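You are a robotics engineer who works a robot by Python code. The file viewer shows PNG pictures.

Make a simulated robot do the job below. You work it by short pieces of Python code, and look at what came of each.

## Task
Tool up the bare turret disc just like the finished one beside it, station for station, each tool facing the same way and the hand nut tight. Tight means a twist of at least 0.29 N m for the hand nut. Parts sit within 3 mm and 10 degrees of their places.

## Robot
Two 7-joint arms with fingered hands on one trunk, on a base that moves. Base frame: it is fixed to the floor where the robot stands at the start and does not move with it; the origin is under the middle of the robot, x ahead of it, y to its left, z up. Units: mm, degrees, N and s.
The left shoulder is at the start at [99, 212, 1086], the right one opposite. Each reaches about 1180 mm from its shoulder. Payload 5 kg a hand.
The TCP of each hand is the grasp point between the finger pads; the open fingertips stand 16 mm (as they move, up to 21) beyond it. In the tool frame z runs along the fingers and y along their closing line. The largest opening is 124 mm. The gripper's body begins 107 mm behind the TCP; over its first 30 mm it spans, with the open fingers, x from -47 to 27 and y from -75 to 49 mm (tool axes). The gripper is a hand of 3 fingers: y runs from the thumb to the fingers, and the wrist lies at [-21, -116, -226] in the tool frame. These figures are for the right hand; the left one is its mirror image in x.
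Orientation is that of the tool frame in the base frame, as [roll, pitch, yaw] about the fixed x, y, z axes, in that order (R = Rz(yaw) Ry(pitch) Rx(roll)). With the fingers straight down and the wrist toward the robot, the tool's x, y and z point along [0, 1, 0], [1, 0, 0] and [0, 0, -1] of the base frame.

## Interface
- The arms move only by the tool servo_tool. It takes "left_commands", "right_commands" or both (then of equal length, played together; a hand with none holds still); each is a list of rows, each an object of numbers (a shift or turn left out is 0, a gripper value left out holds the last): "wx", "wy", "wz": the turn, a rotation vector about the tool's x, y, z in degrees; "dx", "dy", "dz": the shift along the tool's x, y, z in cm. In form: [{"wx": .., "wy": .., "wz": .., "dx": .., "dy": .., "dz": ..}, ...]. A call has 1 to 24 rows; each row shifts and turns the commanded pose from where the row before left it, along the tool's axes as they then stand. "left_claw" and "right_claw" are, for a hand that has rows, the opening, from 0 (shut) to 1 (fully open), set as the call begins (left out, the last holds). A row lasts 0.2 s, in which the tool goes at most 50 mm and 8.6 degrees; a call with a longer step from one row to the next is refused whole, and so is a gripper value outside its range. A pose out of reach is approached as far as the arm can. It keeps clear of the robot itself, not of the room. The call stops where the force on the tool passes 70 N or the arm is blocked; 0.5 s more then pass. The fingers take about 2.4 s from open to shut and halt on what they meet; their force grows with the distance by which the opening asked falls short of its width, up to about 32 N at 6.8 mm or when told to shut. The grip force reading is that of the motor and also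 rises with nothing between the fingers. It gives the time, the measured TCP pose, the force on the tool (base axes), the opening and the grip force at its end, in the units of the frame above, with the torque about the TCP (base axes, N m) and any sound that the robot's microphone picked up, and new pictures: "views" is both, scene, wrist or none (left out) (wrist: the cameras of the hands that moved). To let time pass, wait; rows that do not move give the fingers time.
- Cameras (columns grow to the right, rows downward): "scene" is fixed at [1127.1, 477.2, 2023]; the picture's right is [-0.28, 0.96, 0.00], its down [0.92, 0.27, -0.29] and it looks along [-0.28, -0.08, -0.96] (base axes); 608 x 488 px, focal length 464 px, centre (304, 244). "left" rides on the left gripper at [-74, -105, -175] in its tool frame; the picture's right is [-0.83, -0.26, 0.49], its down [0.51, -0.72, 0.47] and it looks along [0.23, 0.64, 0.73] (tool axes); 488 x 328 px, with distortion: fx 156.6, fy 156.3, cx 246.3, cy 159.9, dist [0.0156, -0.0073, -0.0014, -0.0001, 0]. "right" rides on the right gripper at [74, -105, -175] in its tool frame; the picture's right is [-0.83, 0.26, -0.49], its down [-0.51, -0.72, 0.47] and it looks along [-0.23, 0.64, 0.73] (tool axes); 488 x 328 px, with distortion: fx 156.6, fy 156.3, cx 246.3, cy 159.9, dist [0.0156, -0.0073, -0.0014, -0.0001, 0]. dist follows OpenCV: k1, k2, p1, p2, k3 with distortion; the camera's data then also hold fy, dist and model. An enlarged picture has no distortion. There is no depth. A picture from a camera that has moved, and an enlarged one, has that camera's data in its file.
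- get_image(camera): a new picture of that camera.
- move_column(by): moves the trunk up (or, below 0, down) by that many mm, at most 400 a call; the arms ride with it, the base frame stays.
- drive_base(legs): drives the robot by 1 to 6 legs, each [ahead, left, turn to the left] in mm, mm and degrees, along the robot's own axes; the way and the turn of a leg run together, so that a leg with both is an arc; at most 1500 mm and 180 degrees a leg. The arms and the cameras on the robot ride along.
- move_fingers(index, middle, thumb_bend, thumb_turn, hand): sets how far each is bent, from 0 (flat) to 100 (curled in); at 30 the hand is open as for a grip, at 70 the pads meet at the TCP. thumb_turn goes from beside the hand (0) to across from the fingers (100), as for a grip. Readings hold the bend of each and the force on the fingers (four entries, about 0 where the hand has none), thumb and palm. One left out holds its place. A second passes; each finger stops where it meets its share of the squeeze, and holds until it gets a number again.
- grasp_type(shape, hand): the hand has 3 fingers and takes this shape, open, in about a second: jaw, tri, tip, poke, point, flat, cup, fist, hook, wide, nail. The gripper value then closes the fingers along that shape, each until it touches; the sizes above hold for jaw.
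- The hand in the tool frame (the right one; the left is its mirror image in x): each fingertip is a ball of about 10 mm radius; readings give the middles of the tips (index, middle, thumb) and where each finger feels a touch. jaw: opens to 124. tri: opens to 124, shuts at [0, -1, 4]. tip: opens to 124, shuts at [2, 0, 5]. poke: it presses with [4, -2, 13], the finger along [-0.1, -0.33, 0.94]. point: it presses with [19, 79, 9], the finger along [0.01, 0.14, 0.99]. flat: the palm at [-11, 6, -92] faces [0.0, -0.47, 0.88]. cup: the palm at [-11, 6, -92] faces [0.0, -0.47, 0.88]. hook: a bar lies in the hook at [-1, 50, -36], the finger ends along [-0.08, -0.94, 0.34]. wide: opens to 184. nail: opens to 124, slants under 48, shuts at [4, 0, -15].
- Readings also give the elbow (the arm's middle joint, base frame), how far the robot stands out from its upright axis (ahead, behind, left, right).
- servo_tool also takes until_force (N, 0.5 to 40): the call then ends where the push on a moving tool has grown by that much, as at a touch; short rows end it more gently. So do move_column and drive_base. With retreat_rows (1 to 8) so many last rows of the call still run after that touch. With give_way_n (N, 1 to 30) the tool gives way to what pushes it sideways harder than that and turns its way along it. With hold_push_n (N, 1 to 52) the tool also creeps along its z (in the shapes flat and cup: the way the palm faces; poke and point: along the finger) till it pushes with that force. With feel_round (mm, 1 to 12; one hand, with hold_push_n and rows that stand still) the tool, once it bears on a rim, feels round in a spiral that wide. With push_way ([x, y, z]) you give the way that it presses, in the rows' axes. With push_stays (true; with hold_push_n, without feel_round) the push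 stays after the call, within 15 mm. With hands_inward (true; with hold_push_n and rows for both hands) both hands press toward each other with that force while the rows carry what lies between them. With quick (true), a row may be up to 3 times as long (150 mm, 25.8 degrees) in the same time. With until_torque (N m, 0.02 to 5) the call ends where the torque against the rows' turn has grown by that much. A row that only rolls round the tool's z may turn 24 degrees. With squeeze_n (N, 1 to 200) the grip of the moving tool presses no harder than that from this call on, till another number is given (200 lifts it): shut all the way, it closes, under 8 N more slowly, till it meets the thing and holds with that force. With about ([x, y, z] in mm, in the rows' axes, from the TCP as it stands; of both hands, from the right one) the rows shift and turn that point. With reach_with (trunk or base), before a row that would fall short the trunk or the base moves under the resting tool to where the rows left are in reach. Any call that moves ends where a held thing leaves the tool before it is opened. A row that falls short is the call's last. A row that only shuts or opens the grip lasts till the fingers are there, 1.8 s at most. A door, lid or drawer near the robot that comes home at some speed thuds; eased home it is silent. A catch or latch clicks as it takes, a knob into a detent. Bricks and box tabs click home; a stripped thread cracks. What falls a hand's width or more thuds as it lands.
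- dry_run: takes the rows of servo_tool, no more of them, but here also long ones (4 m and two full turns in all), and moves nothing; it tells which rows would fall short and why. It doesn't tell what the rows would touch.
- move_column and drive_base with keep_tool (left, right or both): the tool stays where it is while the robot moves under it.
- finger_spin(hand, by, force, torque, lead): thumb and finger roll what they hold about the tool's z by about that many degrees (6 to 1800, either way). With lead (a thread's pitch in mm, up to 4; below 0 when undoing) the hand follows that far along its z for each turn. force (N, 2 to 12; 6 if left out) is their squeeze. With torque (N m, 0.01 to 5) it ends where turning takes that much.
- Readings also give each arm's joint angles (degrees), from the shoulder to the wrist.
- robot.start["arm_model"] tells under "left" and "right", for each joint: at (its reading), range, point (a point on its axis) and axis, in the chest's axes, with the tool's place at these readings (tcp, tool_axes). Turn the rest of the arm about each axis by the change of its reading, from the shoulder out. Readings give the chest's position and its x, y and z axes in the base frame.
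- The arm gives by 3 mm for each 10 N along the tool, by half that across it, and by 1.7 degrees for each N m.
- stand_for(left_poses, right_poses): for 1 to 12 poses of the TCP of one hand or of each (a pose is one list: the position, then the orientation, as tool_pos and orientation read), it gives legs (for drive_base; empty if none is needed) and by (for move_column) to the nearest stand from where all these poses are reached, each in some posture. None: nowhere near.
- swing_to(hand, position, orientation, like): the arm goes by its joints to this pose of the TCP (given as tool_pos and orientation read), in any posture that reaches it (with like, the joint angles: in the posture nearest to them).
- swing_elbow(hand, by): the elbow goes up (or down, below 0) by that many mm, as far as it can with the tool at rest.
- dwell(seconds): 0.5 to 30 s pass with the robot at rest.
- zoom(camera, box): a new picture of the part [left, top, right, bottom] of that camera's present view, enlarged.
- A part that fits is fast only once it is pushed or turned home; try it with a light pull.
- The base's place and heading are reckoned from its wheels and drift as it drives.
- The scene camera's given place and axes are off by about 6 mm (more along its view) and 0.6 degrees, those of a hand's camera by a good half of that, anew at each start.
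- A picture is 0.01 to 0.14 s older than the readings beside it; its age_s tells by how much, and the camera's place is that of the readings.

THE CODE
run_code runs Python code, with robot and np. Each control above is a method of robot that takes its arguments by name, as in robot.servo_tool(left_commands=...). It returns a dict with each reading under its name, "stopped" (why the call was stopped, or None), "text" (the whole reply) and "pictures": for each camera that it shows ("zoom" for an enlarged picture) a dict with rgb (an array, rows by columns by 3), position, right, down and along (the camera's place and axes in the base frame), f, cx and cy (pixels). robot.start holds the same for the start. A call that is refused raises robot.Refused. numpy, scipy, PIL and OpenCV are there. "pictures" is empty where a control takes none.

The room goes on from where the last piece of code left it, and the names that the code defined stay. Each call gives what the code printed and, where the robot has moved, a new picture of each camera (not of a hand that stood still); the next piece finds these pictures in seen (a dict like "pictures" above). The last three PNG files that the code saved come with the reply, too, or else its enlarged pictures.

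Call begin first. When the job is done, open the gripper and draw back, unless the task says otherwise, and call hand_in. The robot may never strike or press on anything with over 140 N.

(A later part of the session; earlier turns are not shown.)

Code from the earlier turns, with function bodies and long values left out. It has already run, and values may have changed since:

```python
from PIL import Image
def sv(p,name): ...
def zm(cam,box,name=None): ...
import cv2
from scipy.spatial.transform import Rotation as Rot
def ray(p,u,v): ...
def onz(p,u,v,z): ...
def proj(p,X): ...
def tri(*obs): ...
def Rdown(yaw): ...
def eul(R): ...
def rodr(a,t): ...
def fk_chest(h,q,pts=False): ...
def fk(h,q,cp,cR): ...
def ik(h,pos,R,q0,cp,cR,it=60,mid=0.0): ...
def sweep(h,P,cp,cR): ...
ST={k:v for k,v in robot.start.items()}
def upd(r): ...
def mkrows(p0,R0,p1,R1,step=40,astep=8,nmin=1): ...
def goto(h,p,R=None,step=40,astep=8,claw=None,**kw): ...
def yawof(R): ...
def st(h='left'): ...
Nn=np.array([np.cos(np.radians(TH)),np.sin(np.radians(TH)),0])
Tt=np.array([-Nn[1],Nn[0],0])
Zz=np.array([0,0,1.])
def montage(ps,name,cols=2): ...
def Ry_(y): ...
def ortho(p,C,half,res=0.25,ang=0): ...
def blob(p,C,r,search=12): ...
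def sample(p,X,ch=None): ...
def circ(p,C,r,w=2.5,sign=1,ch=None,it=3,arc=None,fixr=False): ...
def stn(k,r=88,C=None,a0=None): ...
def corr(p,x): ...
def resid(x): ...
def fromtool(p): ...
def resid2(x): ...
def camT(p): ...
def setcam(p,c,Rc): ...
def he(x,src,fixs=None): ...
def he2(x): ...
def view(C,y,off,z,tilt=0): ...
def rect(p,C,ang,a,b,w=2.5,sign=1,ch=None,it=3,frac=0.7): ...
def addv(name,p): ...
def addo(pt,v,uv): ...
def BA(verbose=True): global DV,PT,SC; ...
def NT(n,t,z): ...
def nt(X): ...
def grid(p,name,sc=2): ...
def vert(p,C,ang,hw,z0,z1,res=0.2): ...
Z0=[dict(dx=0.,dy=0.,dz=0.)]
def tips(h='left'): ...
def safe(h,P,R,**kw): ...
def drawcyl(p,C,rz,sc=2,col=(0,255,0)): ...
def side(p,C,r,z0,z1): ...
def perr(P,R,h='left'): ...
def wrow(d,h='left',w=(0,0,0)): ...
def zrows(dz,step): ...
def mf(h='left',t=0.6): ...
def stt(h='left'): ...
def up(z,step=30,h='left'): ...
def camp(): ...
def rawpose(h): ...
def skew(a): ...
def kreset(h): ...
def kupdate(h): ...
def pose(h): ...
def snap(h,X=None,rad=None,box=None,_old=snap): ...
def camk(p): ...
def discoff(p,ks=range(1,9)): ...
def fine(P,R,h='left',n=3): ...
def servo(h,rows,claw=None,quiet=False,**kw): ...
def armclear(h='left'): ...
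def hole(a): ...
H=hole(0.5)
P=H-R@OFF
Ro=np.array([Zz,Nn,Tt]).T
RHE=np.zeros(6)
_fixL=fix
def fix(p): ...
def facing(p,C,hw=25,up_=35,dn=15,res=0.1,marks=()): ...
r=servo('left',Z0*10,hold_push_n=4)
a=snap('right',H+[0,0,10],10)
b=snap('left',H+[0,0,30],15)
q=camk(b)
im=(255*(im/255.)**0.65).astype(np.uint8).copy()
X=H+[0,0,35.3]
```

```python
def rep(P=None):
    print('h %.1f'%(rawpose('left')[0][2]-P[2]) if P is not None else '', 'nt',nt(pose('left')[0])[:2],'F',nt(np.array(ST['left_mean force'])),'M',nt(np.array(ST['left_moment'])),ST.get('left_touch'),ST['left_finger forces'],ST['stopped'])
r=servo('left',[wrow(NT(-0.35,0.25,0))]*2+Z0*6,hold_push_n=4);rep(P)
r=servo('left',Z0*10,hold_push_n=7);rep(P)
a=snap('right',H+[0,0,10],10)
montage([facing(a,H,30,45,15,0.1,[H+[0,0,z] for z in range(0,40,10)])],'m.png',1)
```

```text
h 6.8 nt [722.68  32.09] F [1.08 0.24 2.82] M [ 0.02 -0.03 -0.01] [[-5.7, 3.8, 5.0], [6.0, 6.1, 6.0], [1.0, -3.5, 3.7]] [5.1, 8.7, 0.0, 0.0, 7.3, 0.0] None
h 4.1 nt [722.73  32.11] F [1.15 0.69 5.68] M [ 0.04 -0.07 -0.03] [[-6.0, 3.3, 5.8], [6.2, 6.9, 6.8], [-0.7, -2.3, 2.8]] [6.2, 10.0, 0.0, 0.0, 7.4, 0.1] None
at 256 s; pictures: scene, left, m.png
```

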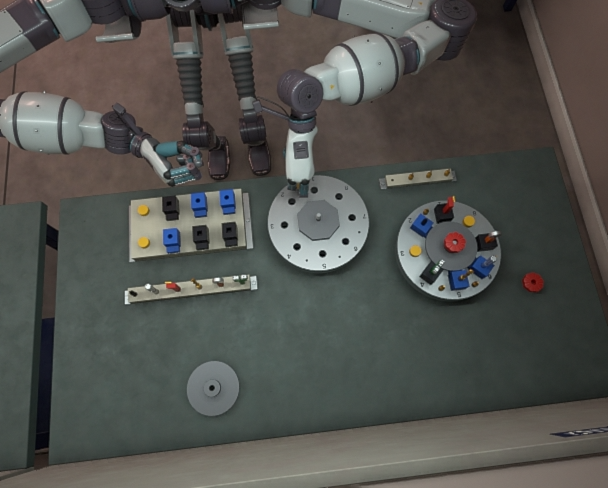

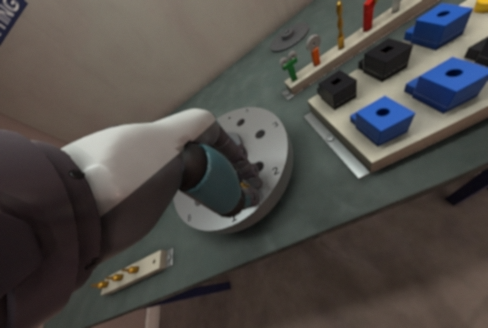

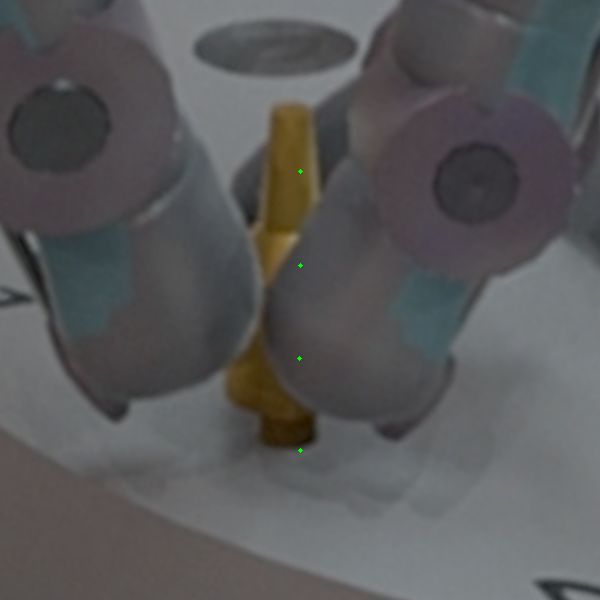

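```python
r=servo('left',Z0*10,hold_push_n=7);rep(P)
r=servo('left',Z0*10,hold_push_n=10);rep(P)
a=snap('right',H+[0,0,10],10)
montage([facing(a,H,30,45,15,0.1,[H+[0,0,z] for z in range(0,40,10)])],'m.png',1)
```

```text
h 3.7 nt [722.76  32.13] F [1.18 0.92 6.66] M [-0.02 -0.07  0.03] [[-4.7, 4.2, 4.9], [6.2, 7.1, 7.4], [0.3, -3.3, 3.7]] [6.2, 9.9, 0.0, 0.0, 7.6, 0.1] None
h 4.0 nt [722.76  32.12] F [1.1  0.72 8.8 ] M [ 0.02 -0.11  0.  ] [[-5.7, 3.5, 3.8], [5.9, 5.4, 6.0], [0.3, -2.4, 3.4]] [6.4, 10.5, 0.0, 0.0, 8.0, 0.0] None
at 260 s; pictures: scene, m.png
```

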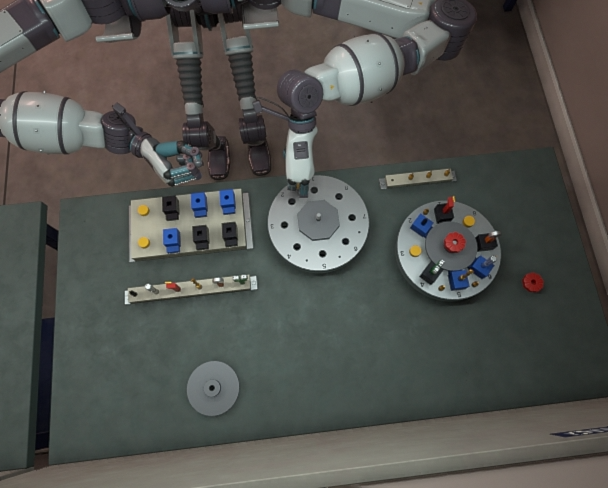

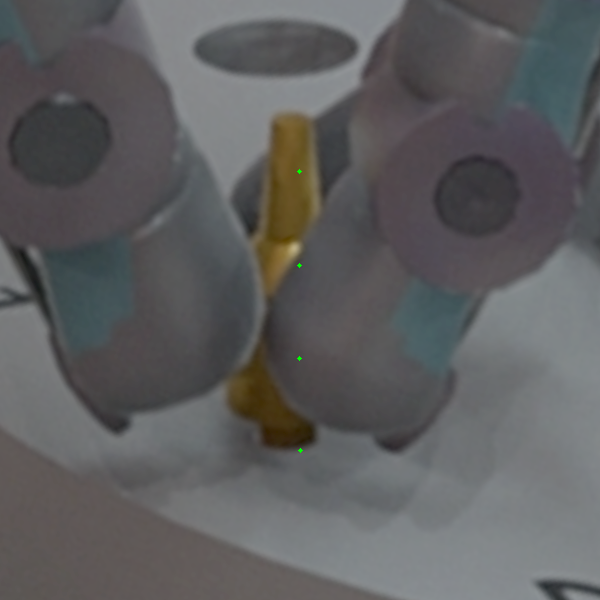

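```python
r=servo('left',[wrow(NT(0.25,0.2,0))]*2+Z0*8,hold_push_n=10);rep(P)
r=servo('left',Z0*12,hold_push_n=14,squeeze_n=11);rep(P)
a=snap('right',H+[0,0,10],10)
montage([facing(a,H,30,45,15,0.1,[H+[0,0,z] for z in range(0,40,10)])],'m.png',1)
```

```text
h 2.0 nt [723.27  32.52] F [1.11 0.71 9.29] M [ 0.02 -0.03  0.06] [[-6.1, 3.7, 3.8], [6.2, 5.7, 7.3], [0.1, -3.1, 2.6]] [6.4, 10.4, 0.0, 0.0, 8.0, 0.0] None
SOUND heard snap
h -2.3 nt [723.29  32.49] F [-1.84  1.45 11.56] M [ 0.03 -0.08  0.03] [[-6.9, 5.1, 6.5], [6.0, 6.4, 5.7], [0.5, -3.1, 2.1]] [9.3, 12.5, 0.0, 0.1, 12.0, 0.0] None
at 265 s; pictures: scene, left, m.png
```

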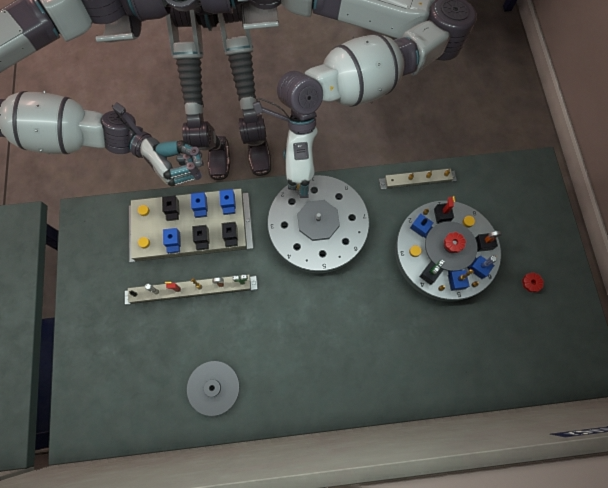

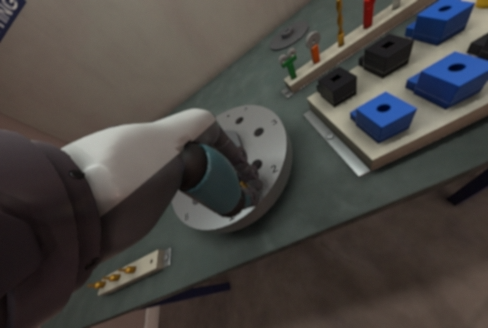

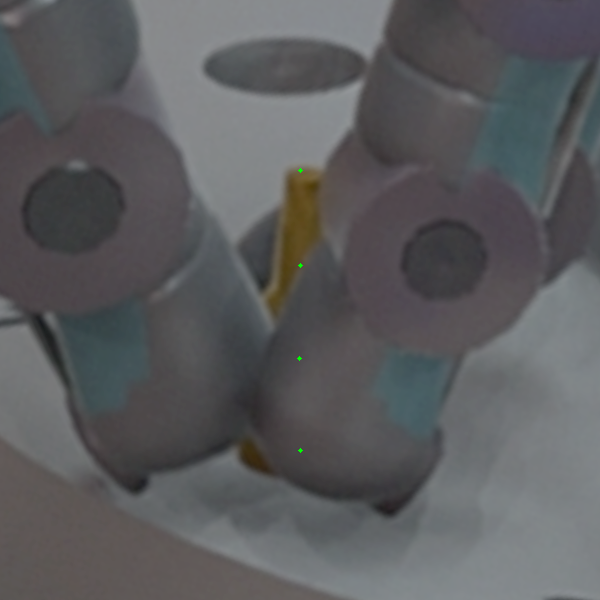

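```python
servo('left',zrows(3.5,1));print(nt(mf()))
servo('left',Z0*3,0.21);tips();servo('left',zrows(60,15));stt()
a=snap('right',H+[0,0,10],10);b=snap('left',H+[0,0,10],20)
montage([facing(a,H,25,40,15,0.1,[H+[0,0,z] for z in range(0,40,10)]),b],'m.png',2)
```

```text
[0.65 0.71 6.78]
tri open 27.1 gf 0.0 tips [[-12.5, 23.2, 4.8], [12.4, 22.4, 5.5], [0.0, -24.4, 3.7]] bend [61.0, 62.0, 61.0, 100.0] ff [0.0, 0.0, 0.0, 0.1, 0.0, 0.1]
ntz [722.53  32.91 974.75] yaw 0.1 tilt [ 0.04 -0.24] F [0.16 0.37 0.2 ] M [-0.01  0.03  0.  ] open 27.1 gf 0.0 t 269.9
at 270 s; pictures: scene, left, m.png
```

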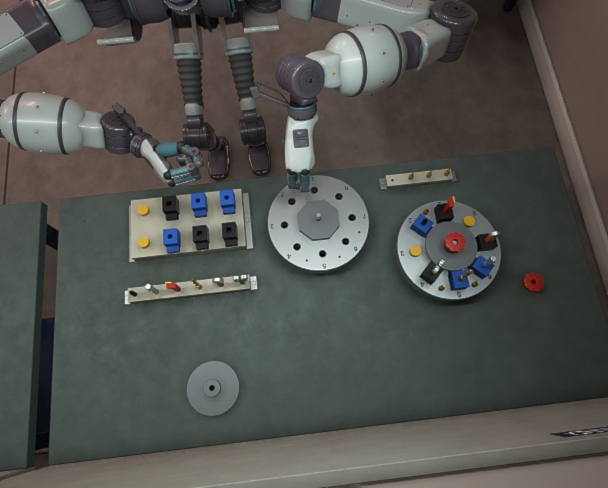

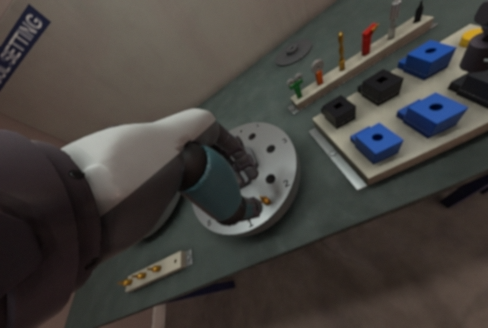

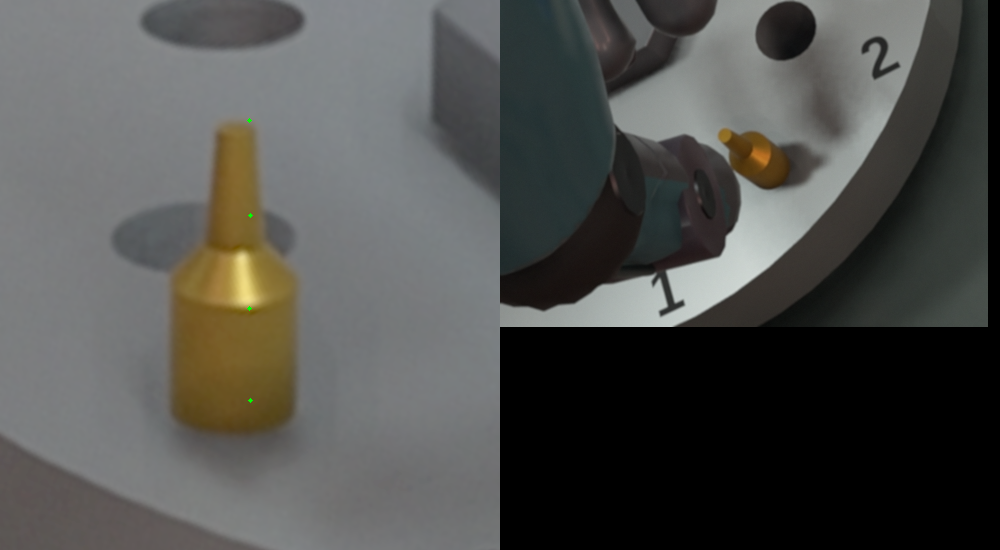

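```python
def pick(C,ztcp,yaw,op,sq,yoff=0,xoff=0,zsafe=1010,zseat=None,lift=45):
    """C: part axis (world xy); returns the seat point in the tool frame"""
    R=Ry_(yaw);P=np.array([C[0],C[1],ztcp])-R[:,1]*yoff-R[:,0]*xoff
    if pose('left')[0][2]<zsafe-1: up(zsafe)
    if not safe('left',[P[0],P[1],zsafe],R,claw=op): raise Exception('no way')
    servo('left',Z0,op)
    goto('left',P+[0,0,45],R);goto('left',P+[0,0,35],R)
    r=goto('left',P+[0,0,4],R,step=5,until_force=3)
    if r['stopped']: raise Exception('touched on the way down')
    fine(P,R,n=4);F0=nt(mf())
    servo('left',Z0*5,0.0,squeeze_n=sq);servo('left',Z0*5)
    print('grip F',F0,nt(np.array(ST['left_mean force'])),'touch',ST.get('left_touch'),ST['left_finger forces'],'open',ST['left_opening'])
    p,R=pose('left');return R.T@(np.array([C[0],C[1],zseat])-p)
def lift(dz=30,lim=8,step=2):
    r=servo('left',zrows(dz,step),until_force=lim);print('lifted; touch',ST.get('left_touch'),ST['left_finger forces'],'F',nt(mf()));return not r['stopped']
def over(H,OFF,yaw,zsafe=1010,hh=22,cor=(0,0)):
    R=Ry_(yaw);P=H-R@OFF+NT(cor[0],cor[1],0)
    if pose('left')[0][2]<zsafe-1: up(zsafe)
    if not safe('left',[P[0],P[1],zsafe],R): raise Exception('no way')
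    goto('left',P+[0,0,hh+25],R,step=20);goto('left',P+[0,0,hh+10],R,step=10);fine(P+[0,0,hh],R,n=5);return P
def probe(P,dz,f=2.0,step=0.7):
    rows=zrows(-dz,step)
    for i in range(0,len(rows),24):
        r=servo('left',rows[i:i+24],until_force=f,quiet=True)
        if r['stopped']:break
    h=pose('left')[0][2]-P[2];print('probe h %.1f'%h,'stopped' if r['stopped'] else 'free','F',nt(mf()),'nt',nt(pose('left')[0])[:2],ST.get('left_touch'));return h
def obs(H,name='m.png',hw=25,up_=40,dn=15):
    a=snap('right',H+[0,0,10],10);im=facing(a,H,hw,up_,dn,0.1,[H+[0,0,z] for z in range(0,40,10)])
    if name: montage([im],name,1)
    return im
OFF=pick(NT(717.3,344.5,0),877.2,0,0.21,8,yoff=2.5,zseat=860.3,zsafe=1000);print(OFF)
if lift():
    H=hole(3.5);P=over(H,OFF,0,1000,18,cor=(-0.6,-0.3));i1=obs(H,None);probe(P,11);montage([i1,obs(H,None)],'m.png')
```

```text
grip F [-0.09 -0.14 -0.14] [ 0.14 -0.19 -0.07] touch [[-5.4, 5.6, 5.2], [5.5, 6.5, 3.9], [-0.4, -4.1, 3.2]] [3.9, 4.2, 0.0, 0.0, 7.0, 0.0] open 3.0
[ 0.01  2.48 16.57]
lifted; touch [[-6.3, 6.8, 4.9], [5.6, 6.2, 4.2], [-0.5, -2.9, 2.6]] [4.1, 5.1, 0.0, 0.0, 6.3, 0.1] F [ 0.11 -0.05 -0.25]
probe h 11.1 stopped F [ 0.09 -0.16  0.52] nt [924.1  32.3] [[-6.5, 6.3, 4.9], [5.8, 6.6, 3.5], [-0.9, -3.0, 3.0]]
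at 300 s; pictures: scene, left, m.png
```

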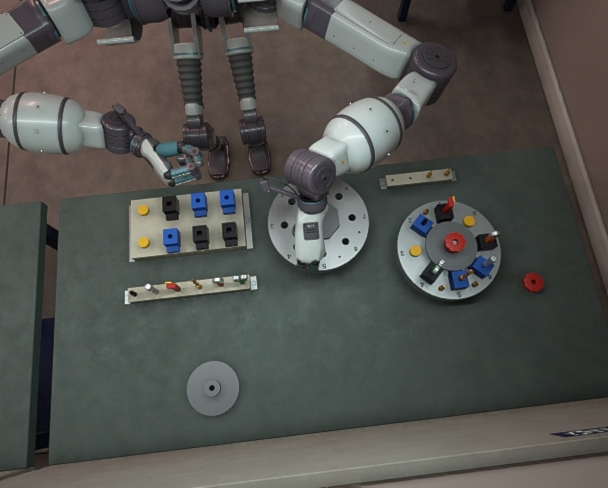

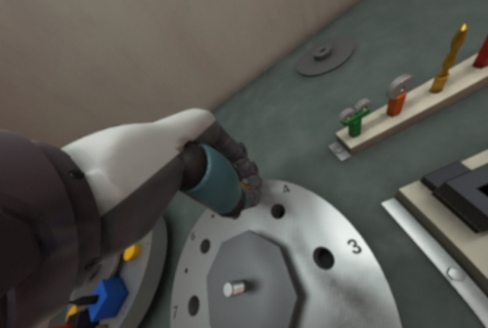

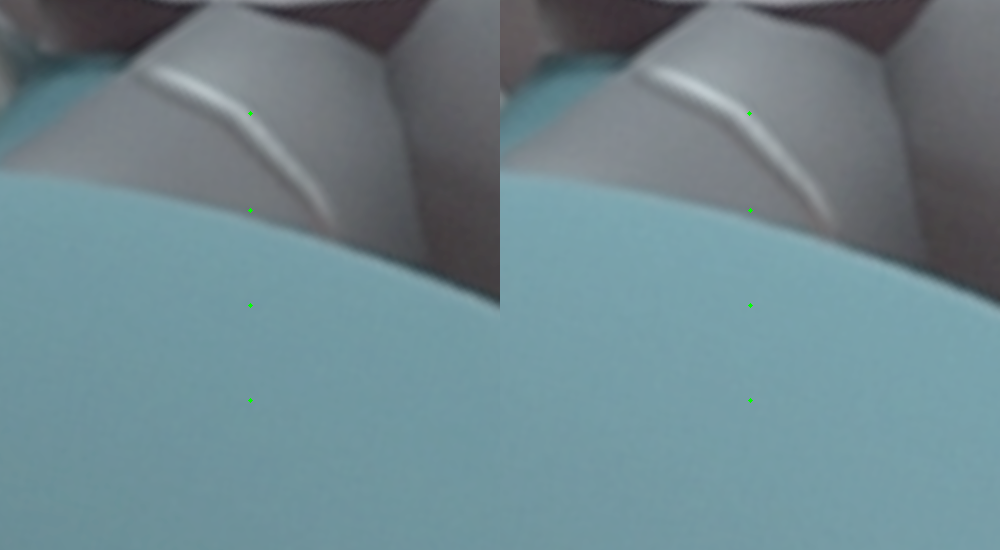

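```python
def aimpose(Cw,T,roll=0):
    z=np.array(T)-Cw;z/=np.linalg.norm(z);y=Zz-z*(z@Zz);y/=np.linalg.norm(y);R=np.array([np.cross(y,z),y,z]).T
    R=R@Rot.from_euler('z',roll,degrees=True).as_matrix()
    return Cw-R@np.array([74,-105,-175.]),R
servo('left',zrows(3,1))
Pq,Rq=aimpose(NT(800,-330,1000),NT(850,70,905));print(nt(Pq))
ok=safe('right',NT(790,-230,1100),Ro);st('right')
if ok: ok=safe('right',Pq+NT(0,-60,60),Rq);st('right');print(nt(np.array(ST['right_elbow'])))
if ok: ok=safe('right',Pq,Rq);st('right');print(nt(np.array(ST['right_elbow'])))
obs(H)
```

```text
[ 897.54 -146.26 1062.06]
right pos [ 815.04   97.   1099.28] yaw 23.3 z [-0.395, 0.919, 0.003] F [0.5, -0.3, -0.7] M [0.04, -0.04, 0.01] open 0.1 gf 0.1 q [140.0, 64.8, -107.9, 130.8, 147.2, 13.7, 35.0] elb [739.3, -592.9, 1137.1] t 301.8
right pos [ 909.57  161.42 1121.38] yaw 105.3 z [-0.264, 0.937, -0.228] F [-0.3, -0.5, 0.2] M [-0.01, 0.02, -0.01] open 0.1 gf 0.0 q [123.3, 48.9, -90.3, 96.6, 37.0, 42.8, 58.2] elb [813.2, -475.7, 1075.3] t 304.6
[ 562.68 -755.63 1075.3 ]
right pos [ 884.04  215.27 1061.92] yaw 104.8 z [-0.264, 0.937, -0.231] F [0.4, -0.1, -0.9] M [0.02, 0.01, 0.01] open 0.1 gf 0.1 q [118.5, 43.6, -89.9, 96.4, 39.3, 40.5, 50.2] elb [828.3, -435.1, 1039.5] t 306.2
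[ 592.45 -724.15 1039.5 ]
at 306 s; pictures: scene, right, left, m.png
```

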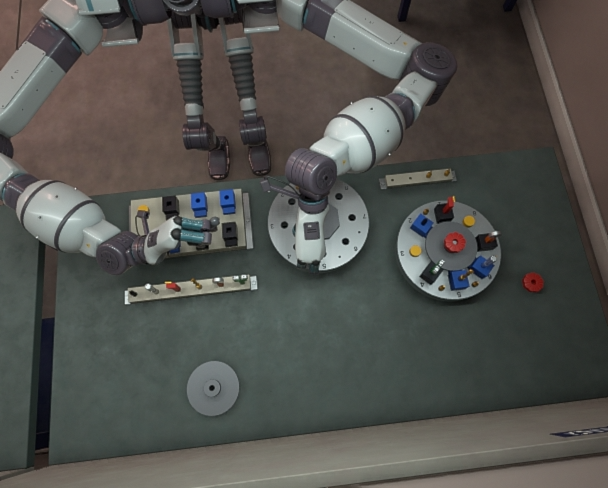

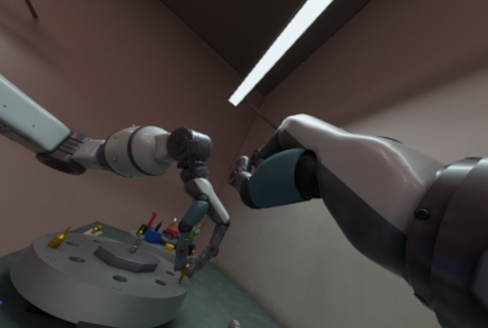

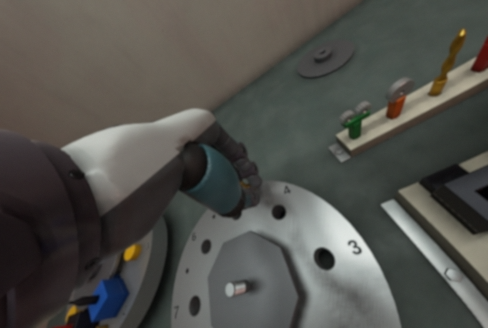

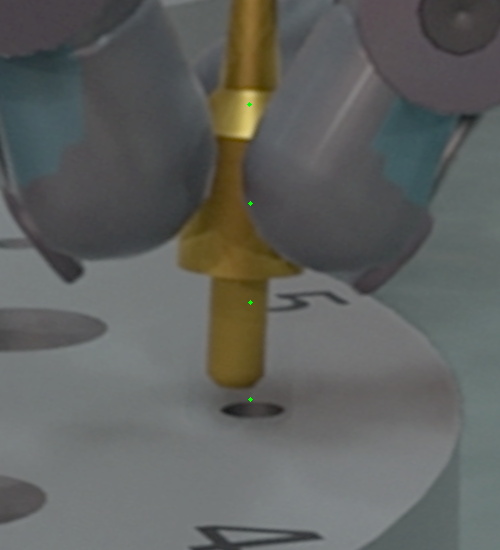

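```python
def adjust(d=(0,0,0),lean=(0,0),piv=None,yaw=0):
    """d in n,t,z; lean = present lean of the part's top toward (n,t) in degrees, to be undone; piv in tool frame"""
    p,R=pose('left');piv=np.zeros(3) if piv is None else np.array(piv,float)
    Q=Rot.from_rotvec(np.radians(-lean[0]*Tt+lean[1]*Nn+yaw*Zz)).as_matrix();c=p+R@piv
    goto('left',c+Q@(p-c)+NT(*d),Q@R,step=5,astep=2)
adjust((1.5,-0.2,0),(2.8,0),OFF+[0,0,12]);i1=obs(H,None)
probe(P,8);montage([i1,obs(H,None)],'m.png')
```

```text
probe h 10.3 stopped F [-0.04 -0.31 -0.03] nt [923.64  32.16] [[-5.9, 6.3, 5.8], [6.0, 6.4, 3.5], [-1.3, -3.5, 3.4]]
at 309 s; pictures: scene, left, m.png
```

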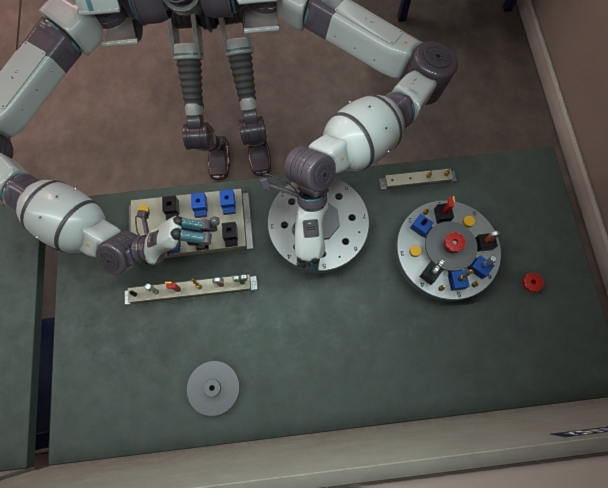

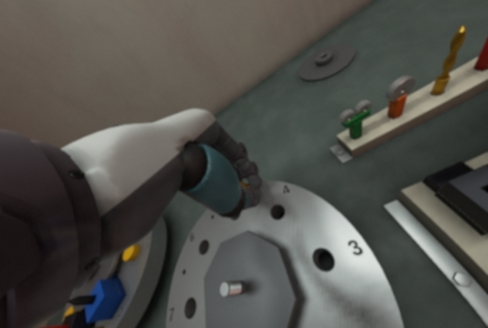

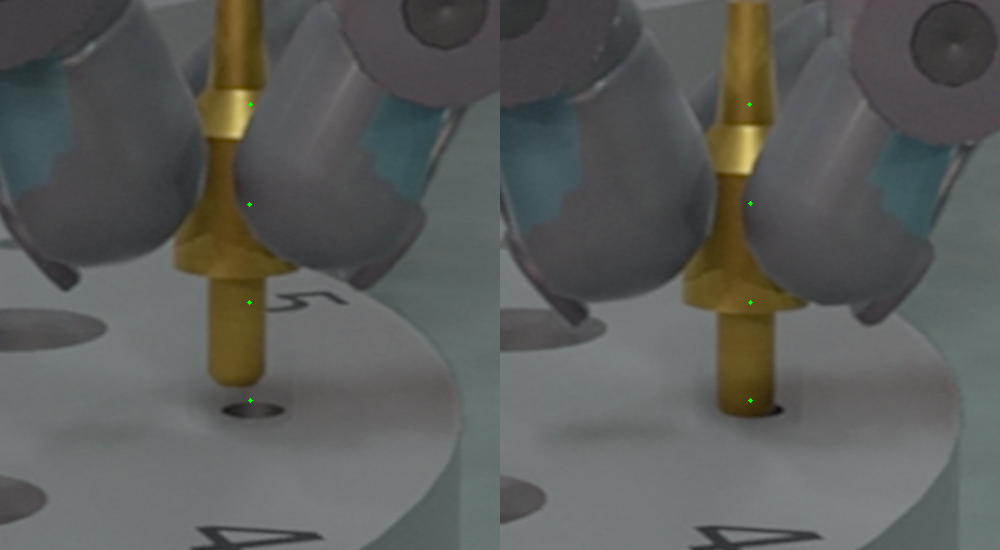

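```python
r=servo('left',[wrow(NT(0.25,-0.05,0))]*3+Z0*8,hold_push_n=2.5);rep(P);obs(H)
```

```text
h 7.3 nt [924.58  32.1 ] F [0.29 0.22 1.89] M [-0.01 -0.03  0.01] [[-5.6, 6.0, 4.9], [5.7, 6.0, 3.7], [-0.4, -2.7, 2.6]] [4.4, 5.7, 0.0, 0.0, 6.2, 0.1] None
at 312 s; pictures: scene, m.png
```

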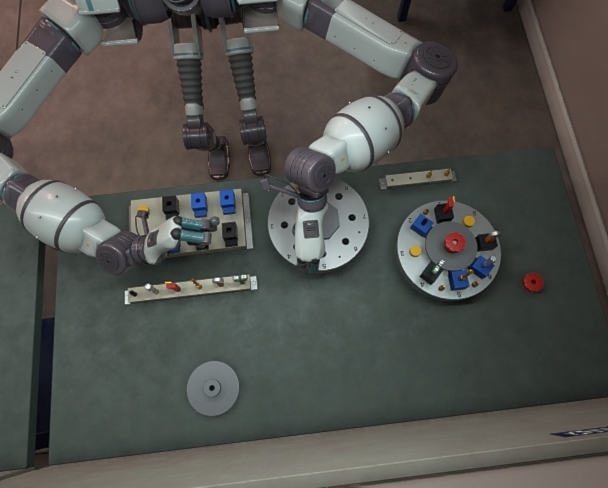

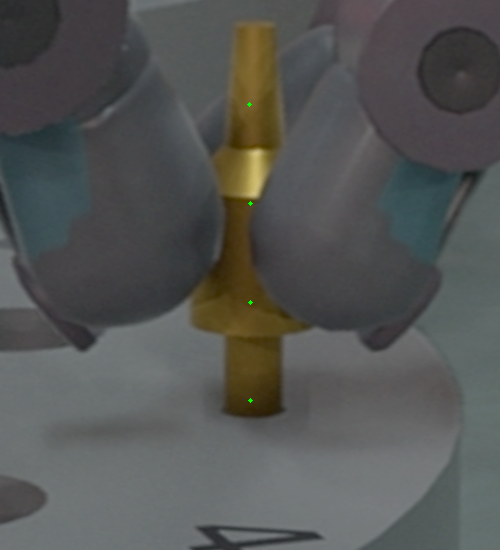

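```python
def press(P,fs=(7,11,14),sq=None,n=10):
    for f in fs:
        kw={} if sq is None or f<10 else dict(squeeze_n=sq)
        r=servo('left',Z0*n,hold_push_n=f,**kw);rep(P)
        if r.get('heard'): return r['heard']
def release(op,unl=3.5,z=60):
    servo('left',zrows(unl,1));servo('left',Z0*3,op);r=servo('left',zrows(10,3),until_force=4)
    if not r['stopped']: p,R=pose('left');goto('left',p+[0,0,z-10],R,step=15)
hd=press(P,(7,11,14,16),11);i1=obs(H,None)
if hd: release(0.21)
montage([i1,obs(H,None)],'m.png')
```

```text
h 3.3 nt [924.78  32.09] F [-0.14  0.13  4.26] M [-0.01 -0.02  0.02] [[-5.7, 6.1, 5.0], [5.8, 6.1, 4.0], [-0.8, -4.0, 3.1]] [4.6, 5.8, 0.0, 0.0, 7.0, 0.0] None
h -0.5 nt [924.95  32.09] F [-0.99  0.57  9.06] M [-0.   -0.03 -0.02] [[-5.1, 6.1, 5.3], [5.7, 6.2, 4.7], [-1.5, -3.4, 5.2]] [7.1, 9.7, 0.0, 0.0, 11.5, 0.0] None
h -0.6 nt [924.95  32.09] F [-1.48  1.13 12.91] M [-0.01  0.1   0.01] [[-6.1, 5.9, 4.9], [6.0, 6.3, 5.2], [-3.1, -6.7, 8.1]] [7.0, 10.5, 0.0, 0.0, 17.1, 0.0] None
h -0.7 nt [924.96  32.09] F [-1.58  1.42 15.56] M [-0.03  0.13 -0.01] [[-5.5, 6.0, 4.5], [5.9, 5.6, 4.2], [-3.8, -8.0, 8.6]] [7.1, 10.8, 0.0, 0.1, 19.9, 0.1] None
at 321 s; pictures: scene, left, m.png
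```

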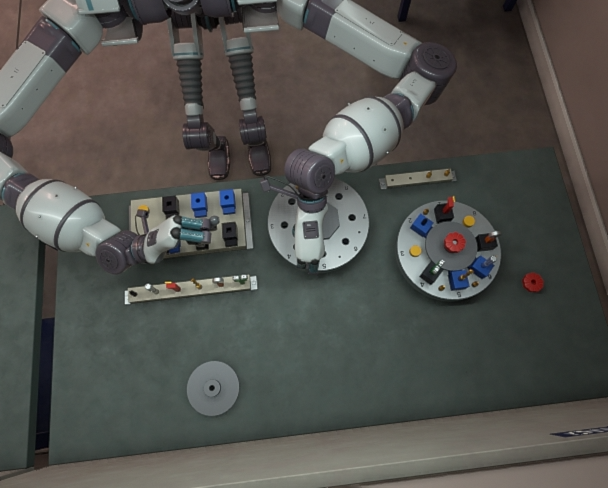

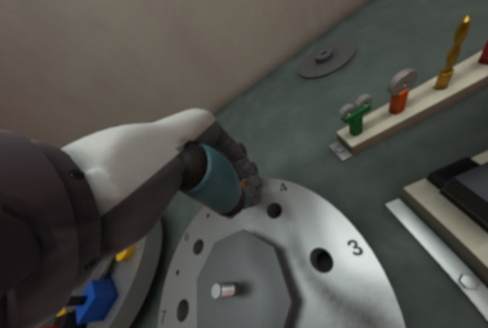

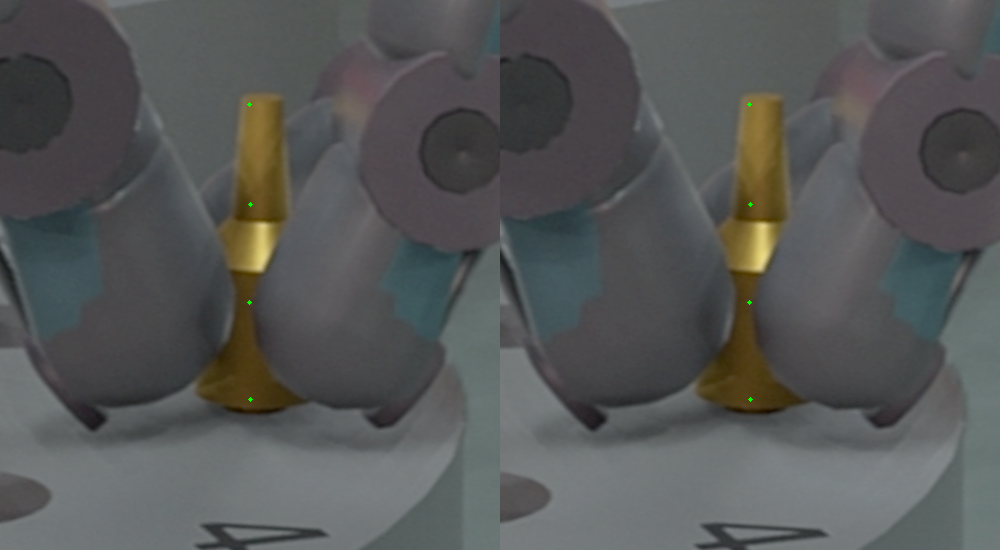

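```python
servo('left',zrows(4.5,1));print(nt(mf()));servo('left',Z0*3,0.14);i0=obs(H,None)
p,R=pose('left');goto('left',[p[0],p[1],P[2]+5.5],R);servo('left',Z0*5,0.0,squeeze_n=8);servo('left',Z0*4);rep(P);i1=obs(H,None)
hd=press(P,(8,12,15),10);i2=obs(H,None)
if hd: release(0.21)
montage([i0,i1,i2,obs(H,None)],'m.png',4)
```

```text
filter reset [-0.99 -0.17 -4.45] [ 0.11 -0.11  0.07]
[-1.18  0.71  7.41]
filter reset [ 0.83 -1.15 -5.67] [-0.08 -0.03 -0.09]
h -0.1 nt [924.6   31.48] F [-0.72 -0.14  0.18] M [0.01 0.01 0.  ] [[-5.0, 6.6, 3.9], [5.8, 5.9, 4.5], [-2.1, -3.7, 4.1]] [2.3, 3.0, 0.0, 0.0, 4.6, 0.0] None
h -0.2 nt [924.63  31.46] F [-1.92  0.68  6.9 ] M [-0.02  0.08  0.01] [[-4.9, 6.1, 4.0], [6.3, 7.9, 4.3], [-2.1, -7.9, 9.3]] [3.9, 5.0, 0.1, 0.0, 12.4, 0.1] None
h -0.3 nt [924.64  31.46] F [-2.51  1.22 11.37] M [0.01 0.14 0.01] [[-5.3, 6.9, 3.8], [6.1, 6.9, 5.6], [-2.1, -8.7, 9.2]] [5.3, 7.4, 0.0, 0.0, 16.3, 0.0] None
h -0.4 nt [924.64  31.46] F [-2.27  1.53 14.46] M [-0.03  0.19 -0.02] [[-5.6, 7.5, 3.6], [5.1, 6.6, 5.1], [-2.5, -10.5, 11.6]] [5.2, 8.2, 0.1, 0.1, 21.7, 0.1] None
at 335 s; pictures: scene, m.png
```

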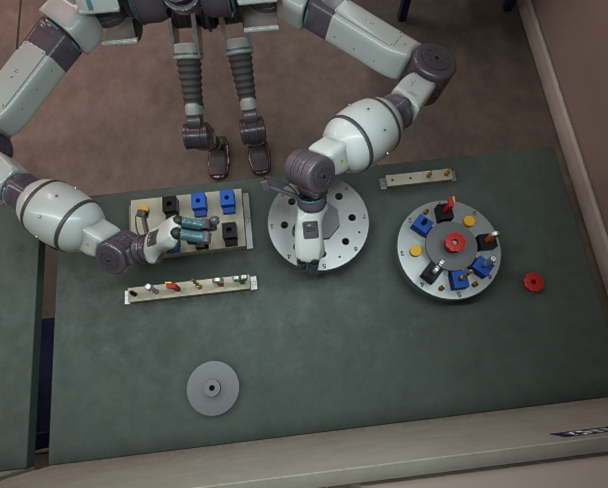

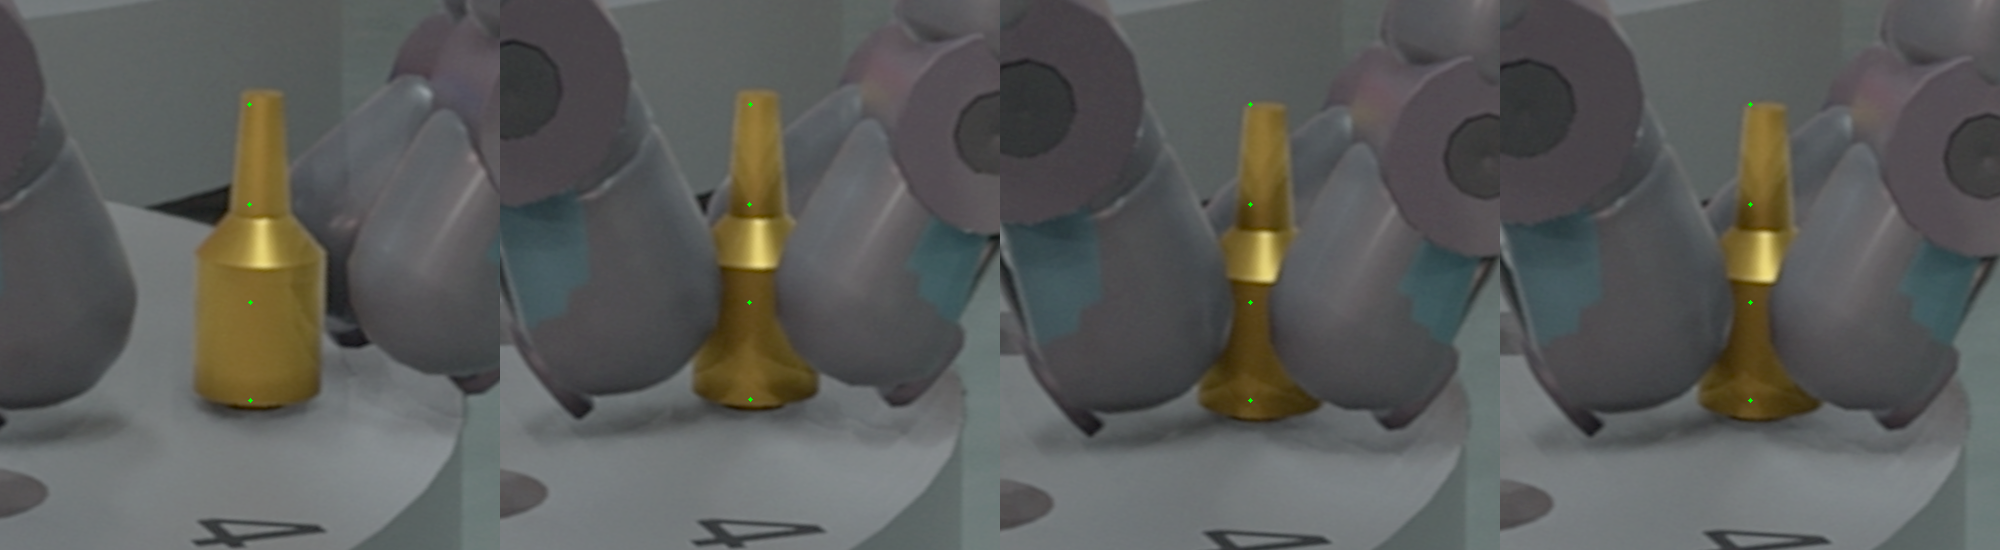

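```python
def unload(th=0.8):
    for i in range(8):
        F=mf()[2]
        if F<th:break
        servo('left',zrows(max(0.5,F*0.4),1.5))
    kreset('left');return F
print(unload());servo('left',Z0*3,0.14);print(unload());servo('left',zrows(4.5,1));rep(P)
servo('left',Z0*5,0.0,squeeze_n=8);servo('left',Z0*4);rep(P);i1=obs(H,None)
hd=press(P,(8,12,15),10);i2=obs(H,None)
def release(op,z=60):
    unload();servo('left',Z0*3,op);r=servo('left',zrows(10,3),until_force=4)
    if not r['stopped']: p,R=pose('left');goto('left',p+[0,0,z-10],R,step=15)
if hd: release(0.21)
montage([i1,i2,obs(H,None)],'m.png',3)
```

```text
filter reset [-0.06  1.36 -6.77] [0.01 0.09 0.02]
0.29
0.63
h 4.9 nt [924.42  32.6 ] F [ 0.11 -0.22  0.63] M [0.05 0.01 0.  ] [None, None, [-5.1, -24.4, 17.3]] [0.0, 0.1, 0.1, 0.1, 0.0, 0.0] None
h 6.5 nt [924.71  32.54] F [-2.29  0.3   2.06] M [-0.   -0.03 -0.01] [[-6.1, 6.7, 8.8], [4.9, 6.1, 7.6], [0.1, -1.8, 7.7]] [4.0, 3.7, 0.1, 0.0, 6.4, 0.0] None
SOUND heard snap
h 6.0 nt [924.7   32.53] F [-2.11  0.78  7.08] M [-0.01 -0.01  0.01] [[-6.1, 7.5, 8.2], [5.9, 5.9, 7.5], [0.0, -1.3, 7.4]] [5.3, 6.0, 0.1, 0.1, 8.7, 0.1] None
at 362 s; pictures: scene, left, m.png
```

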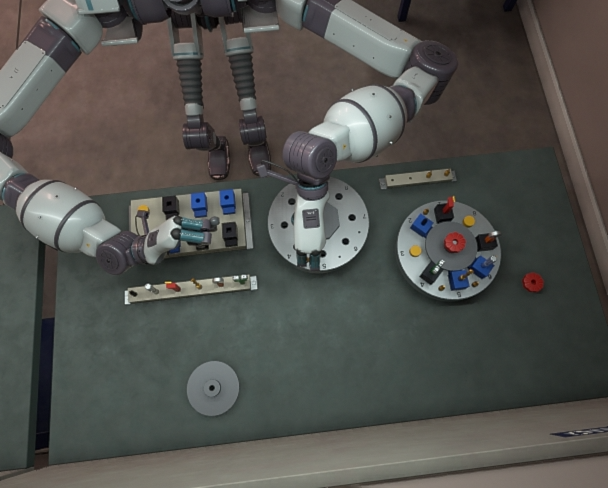

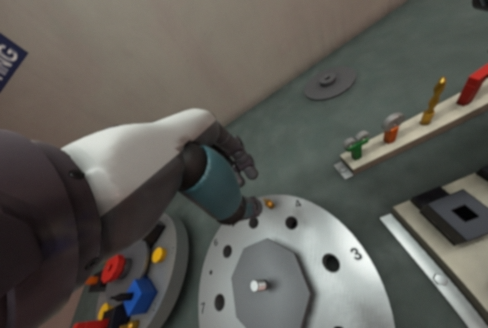

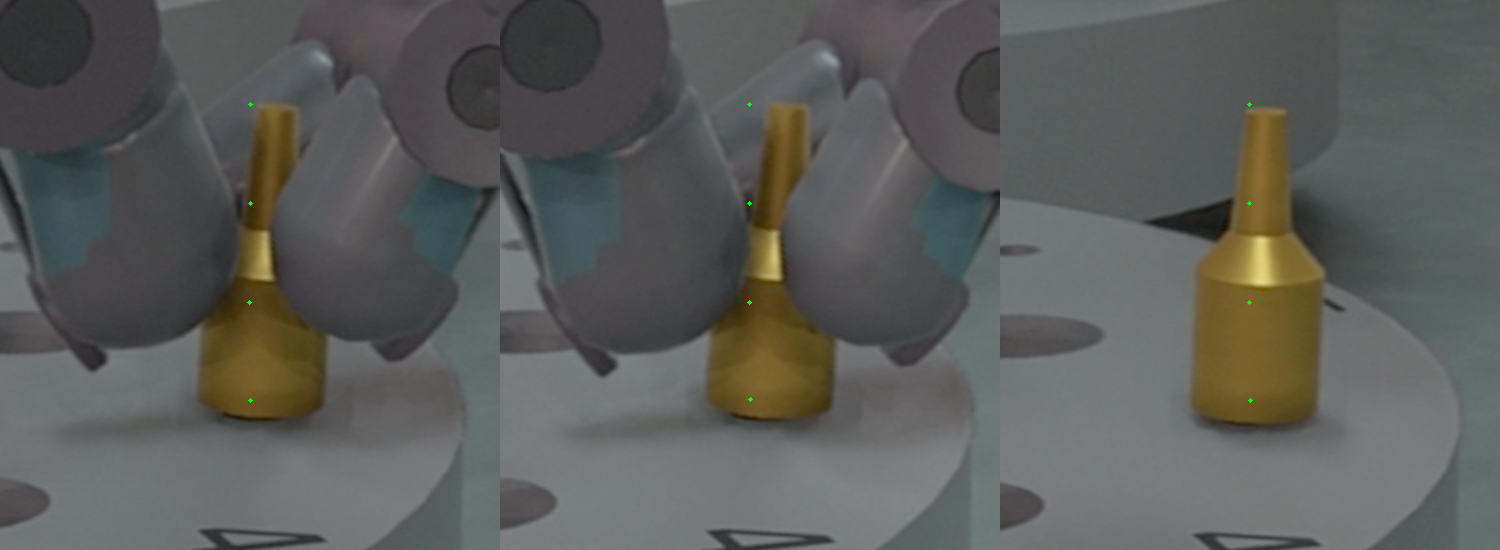

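```python
OFF=pick(NT(717.3,394.4,0),877.6,0,0.21,8,yoff=2.5,zseat=860.3,zsafe=1030);print(OFF)
if lift():
    H=hole(4.5);P=over(H,OFF,0,1030,14.5,cor=(0.3,-0.3));obs(H)
```

```text
grip F [ 0.26 -0.15  0.25] [-0.46 -0.14  0.24] touch [[-6.0, 7.9, 4.8], [6.4, 6.1, 3.7], [-0.3, -2.8, 3.8]] [3.3, 3.1, 0.0, 0.0, 5.3, 0.1] open 2.0
[-0.01  2.38 17.49]
lifted; touch [[-5.9, 7.1, 5.2], [5.7, 6.1, 4.2], [-0.5, -3.2, 4.6]] [4.1, 3.4, 0.1, 0.0, 5.2, 0.1] F [-0.13 -0.14 -0.42]
at 388 s; pictures: scene, left, m.png
```

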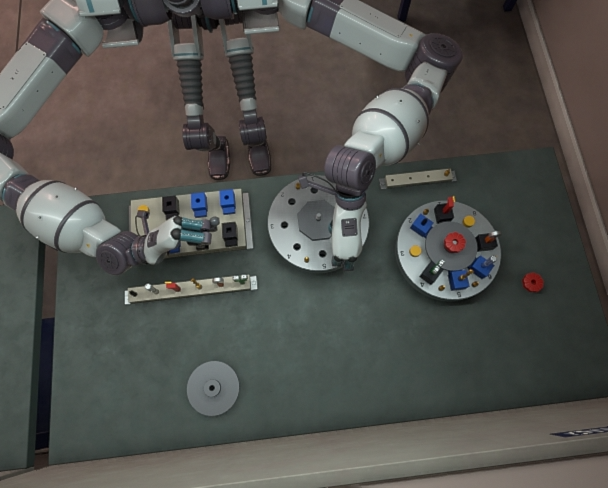

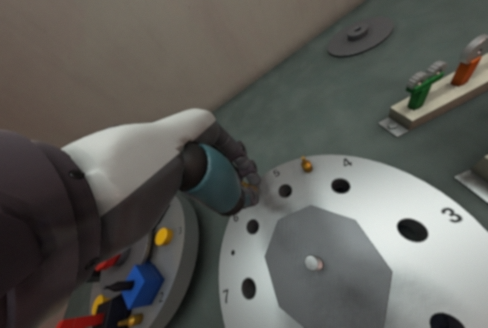

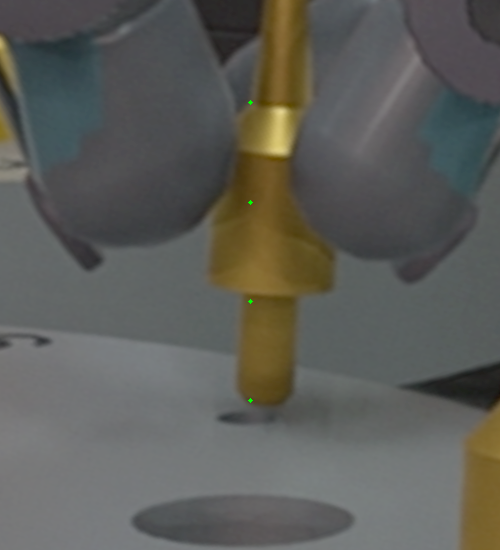

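```python
adjust((-1.6,0.4,1),(2.7,0),OFF+[0,0,12]);servo('left',zrows(-1,0.5));obs(H)
```

```text
at 389 s; pictures: scene, left, m.png
```

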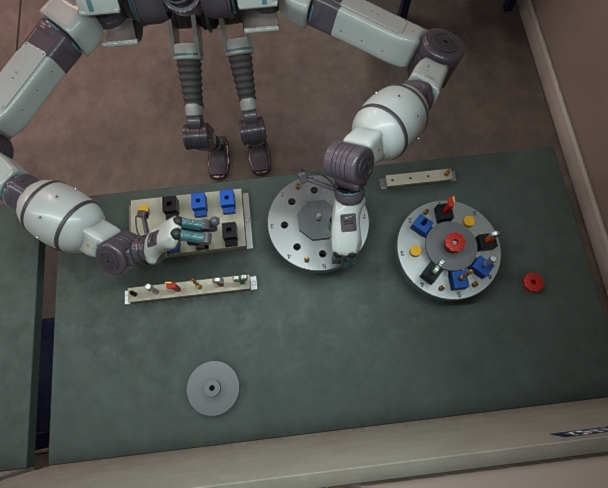

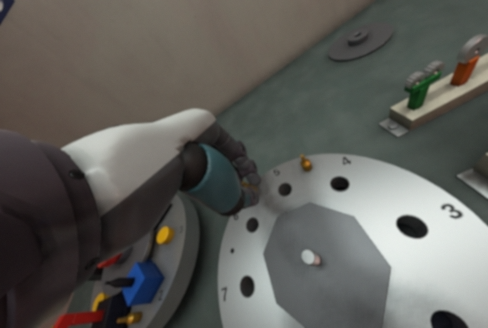

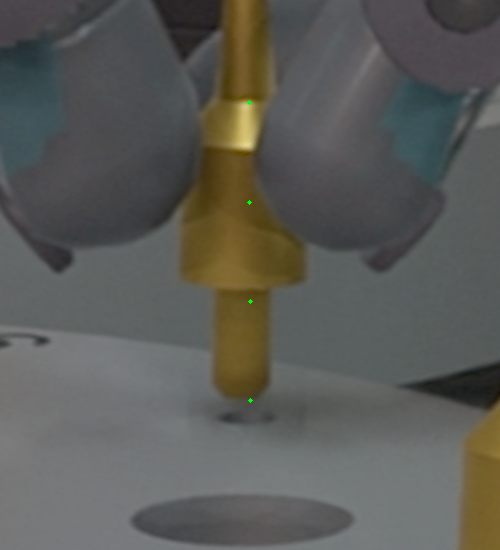

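```python
def hnow(P): return rawpose('left')[0][2]-P[2]
def seek(P,hin,f=2.5,u=None,amp=(1.0,-2.0,3.0,-4.0),st_=0.25,n0=10):
    """light push; sweep along u until the height falls under hin"""
    if u is None:
        u=P-pose('right')[0]-pose('right')[1]@[74,-105,-175];u[2]=0;u/=np.linalg.norm(u)
    servo('left',Z0*n0,hold_push_n=f);rep(P)
    for a in amp:
        if hnow(P)<hin: return True
        n=int(round(abs(a)/0.5))
        for i in range(n):
            servo('left',[wrow(u*np.sign(a)*st_)]*2+Z0*3,hold_push_n=f)
            if hnow(P)<hin:
                rep(P);return True
        rep(P)
    return hnow(P)<hin
servo('left',[wrow(NT(0.4,-0.1,0))]);ok=seek(P,9.0,amp=(1.0,-2.0));print(ok);obs(H)
```

```text
h 8.6 nt [923.6  115.66] F [0.28 0.32 0.64] M [-0.03 -0.01  0.01] [[-5.9, 8.0, 5.4], [6.5, 6.7, 4.7], [-0.1, -2.7, 4.0]] [3.9, 3.8, 0.0, 0.0, 4.6, 0.0] None
True
at 392 s; pictures: scene, left, m.png
```

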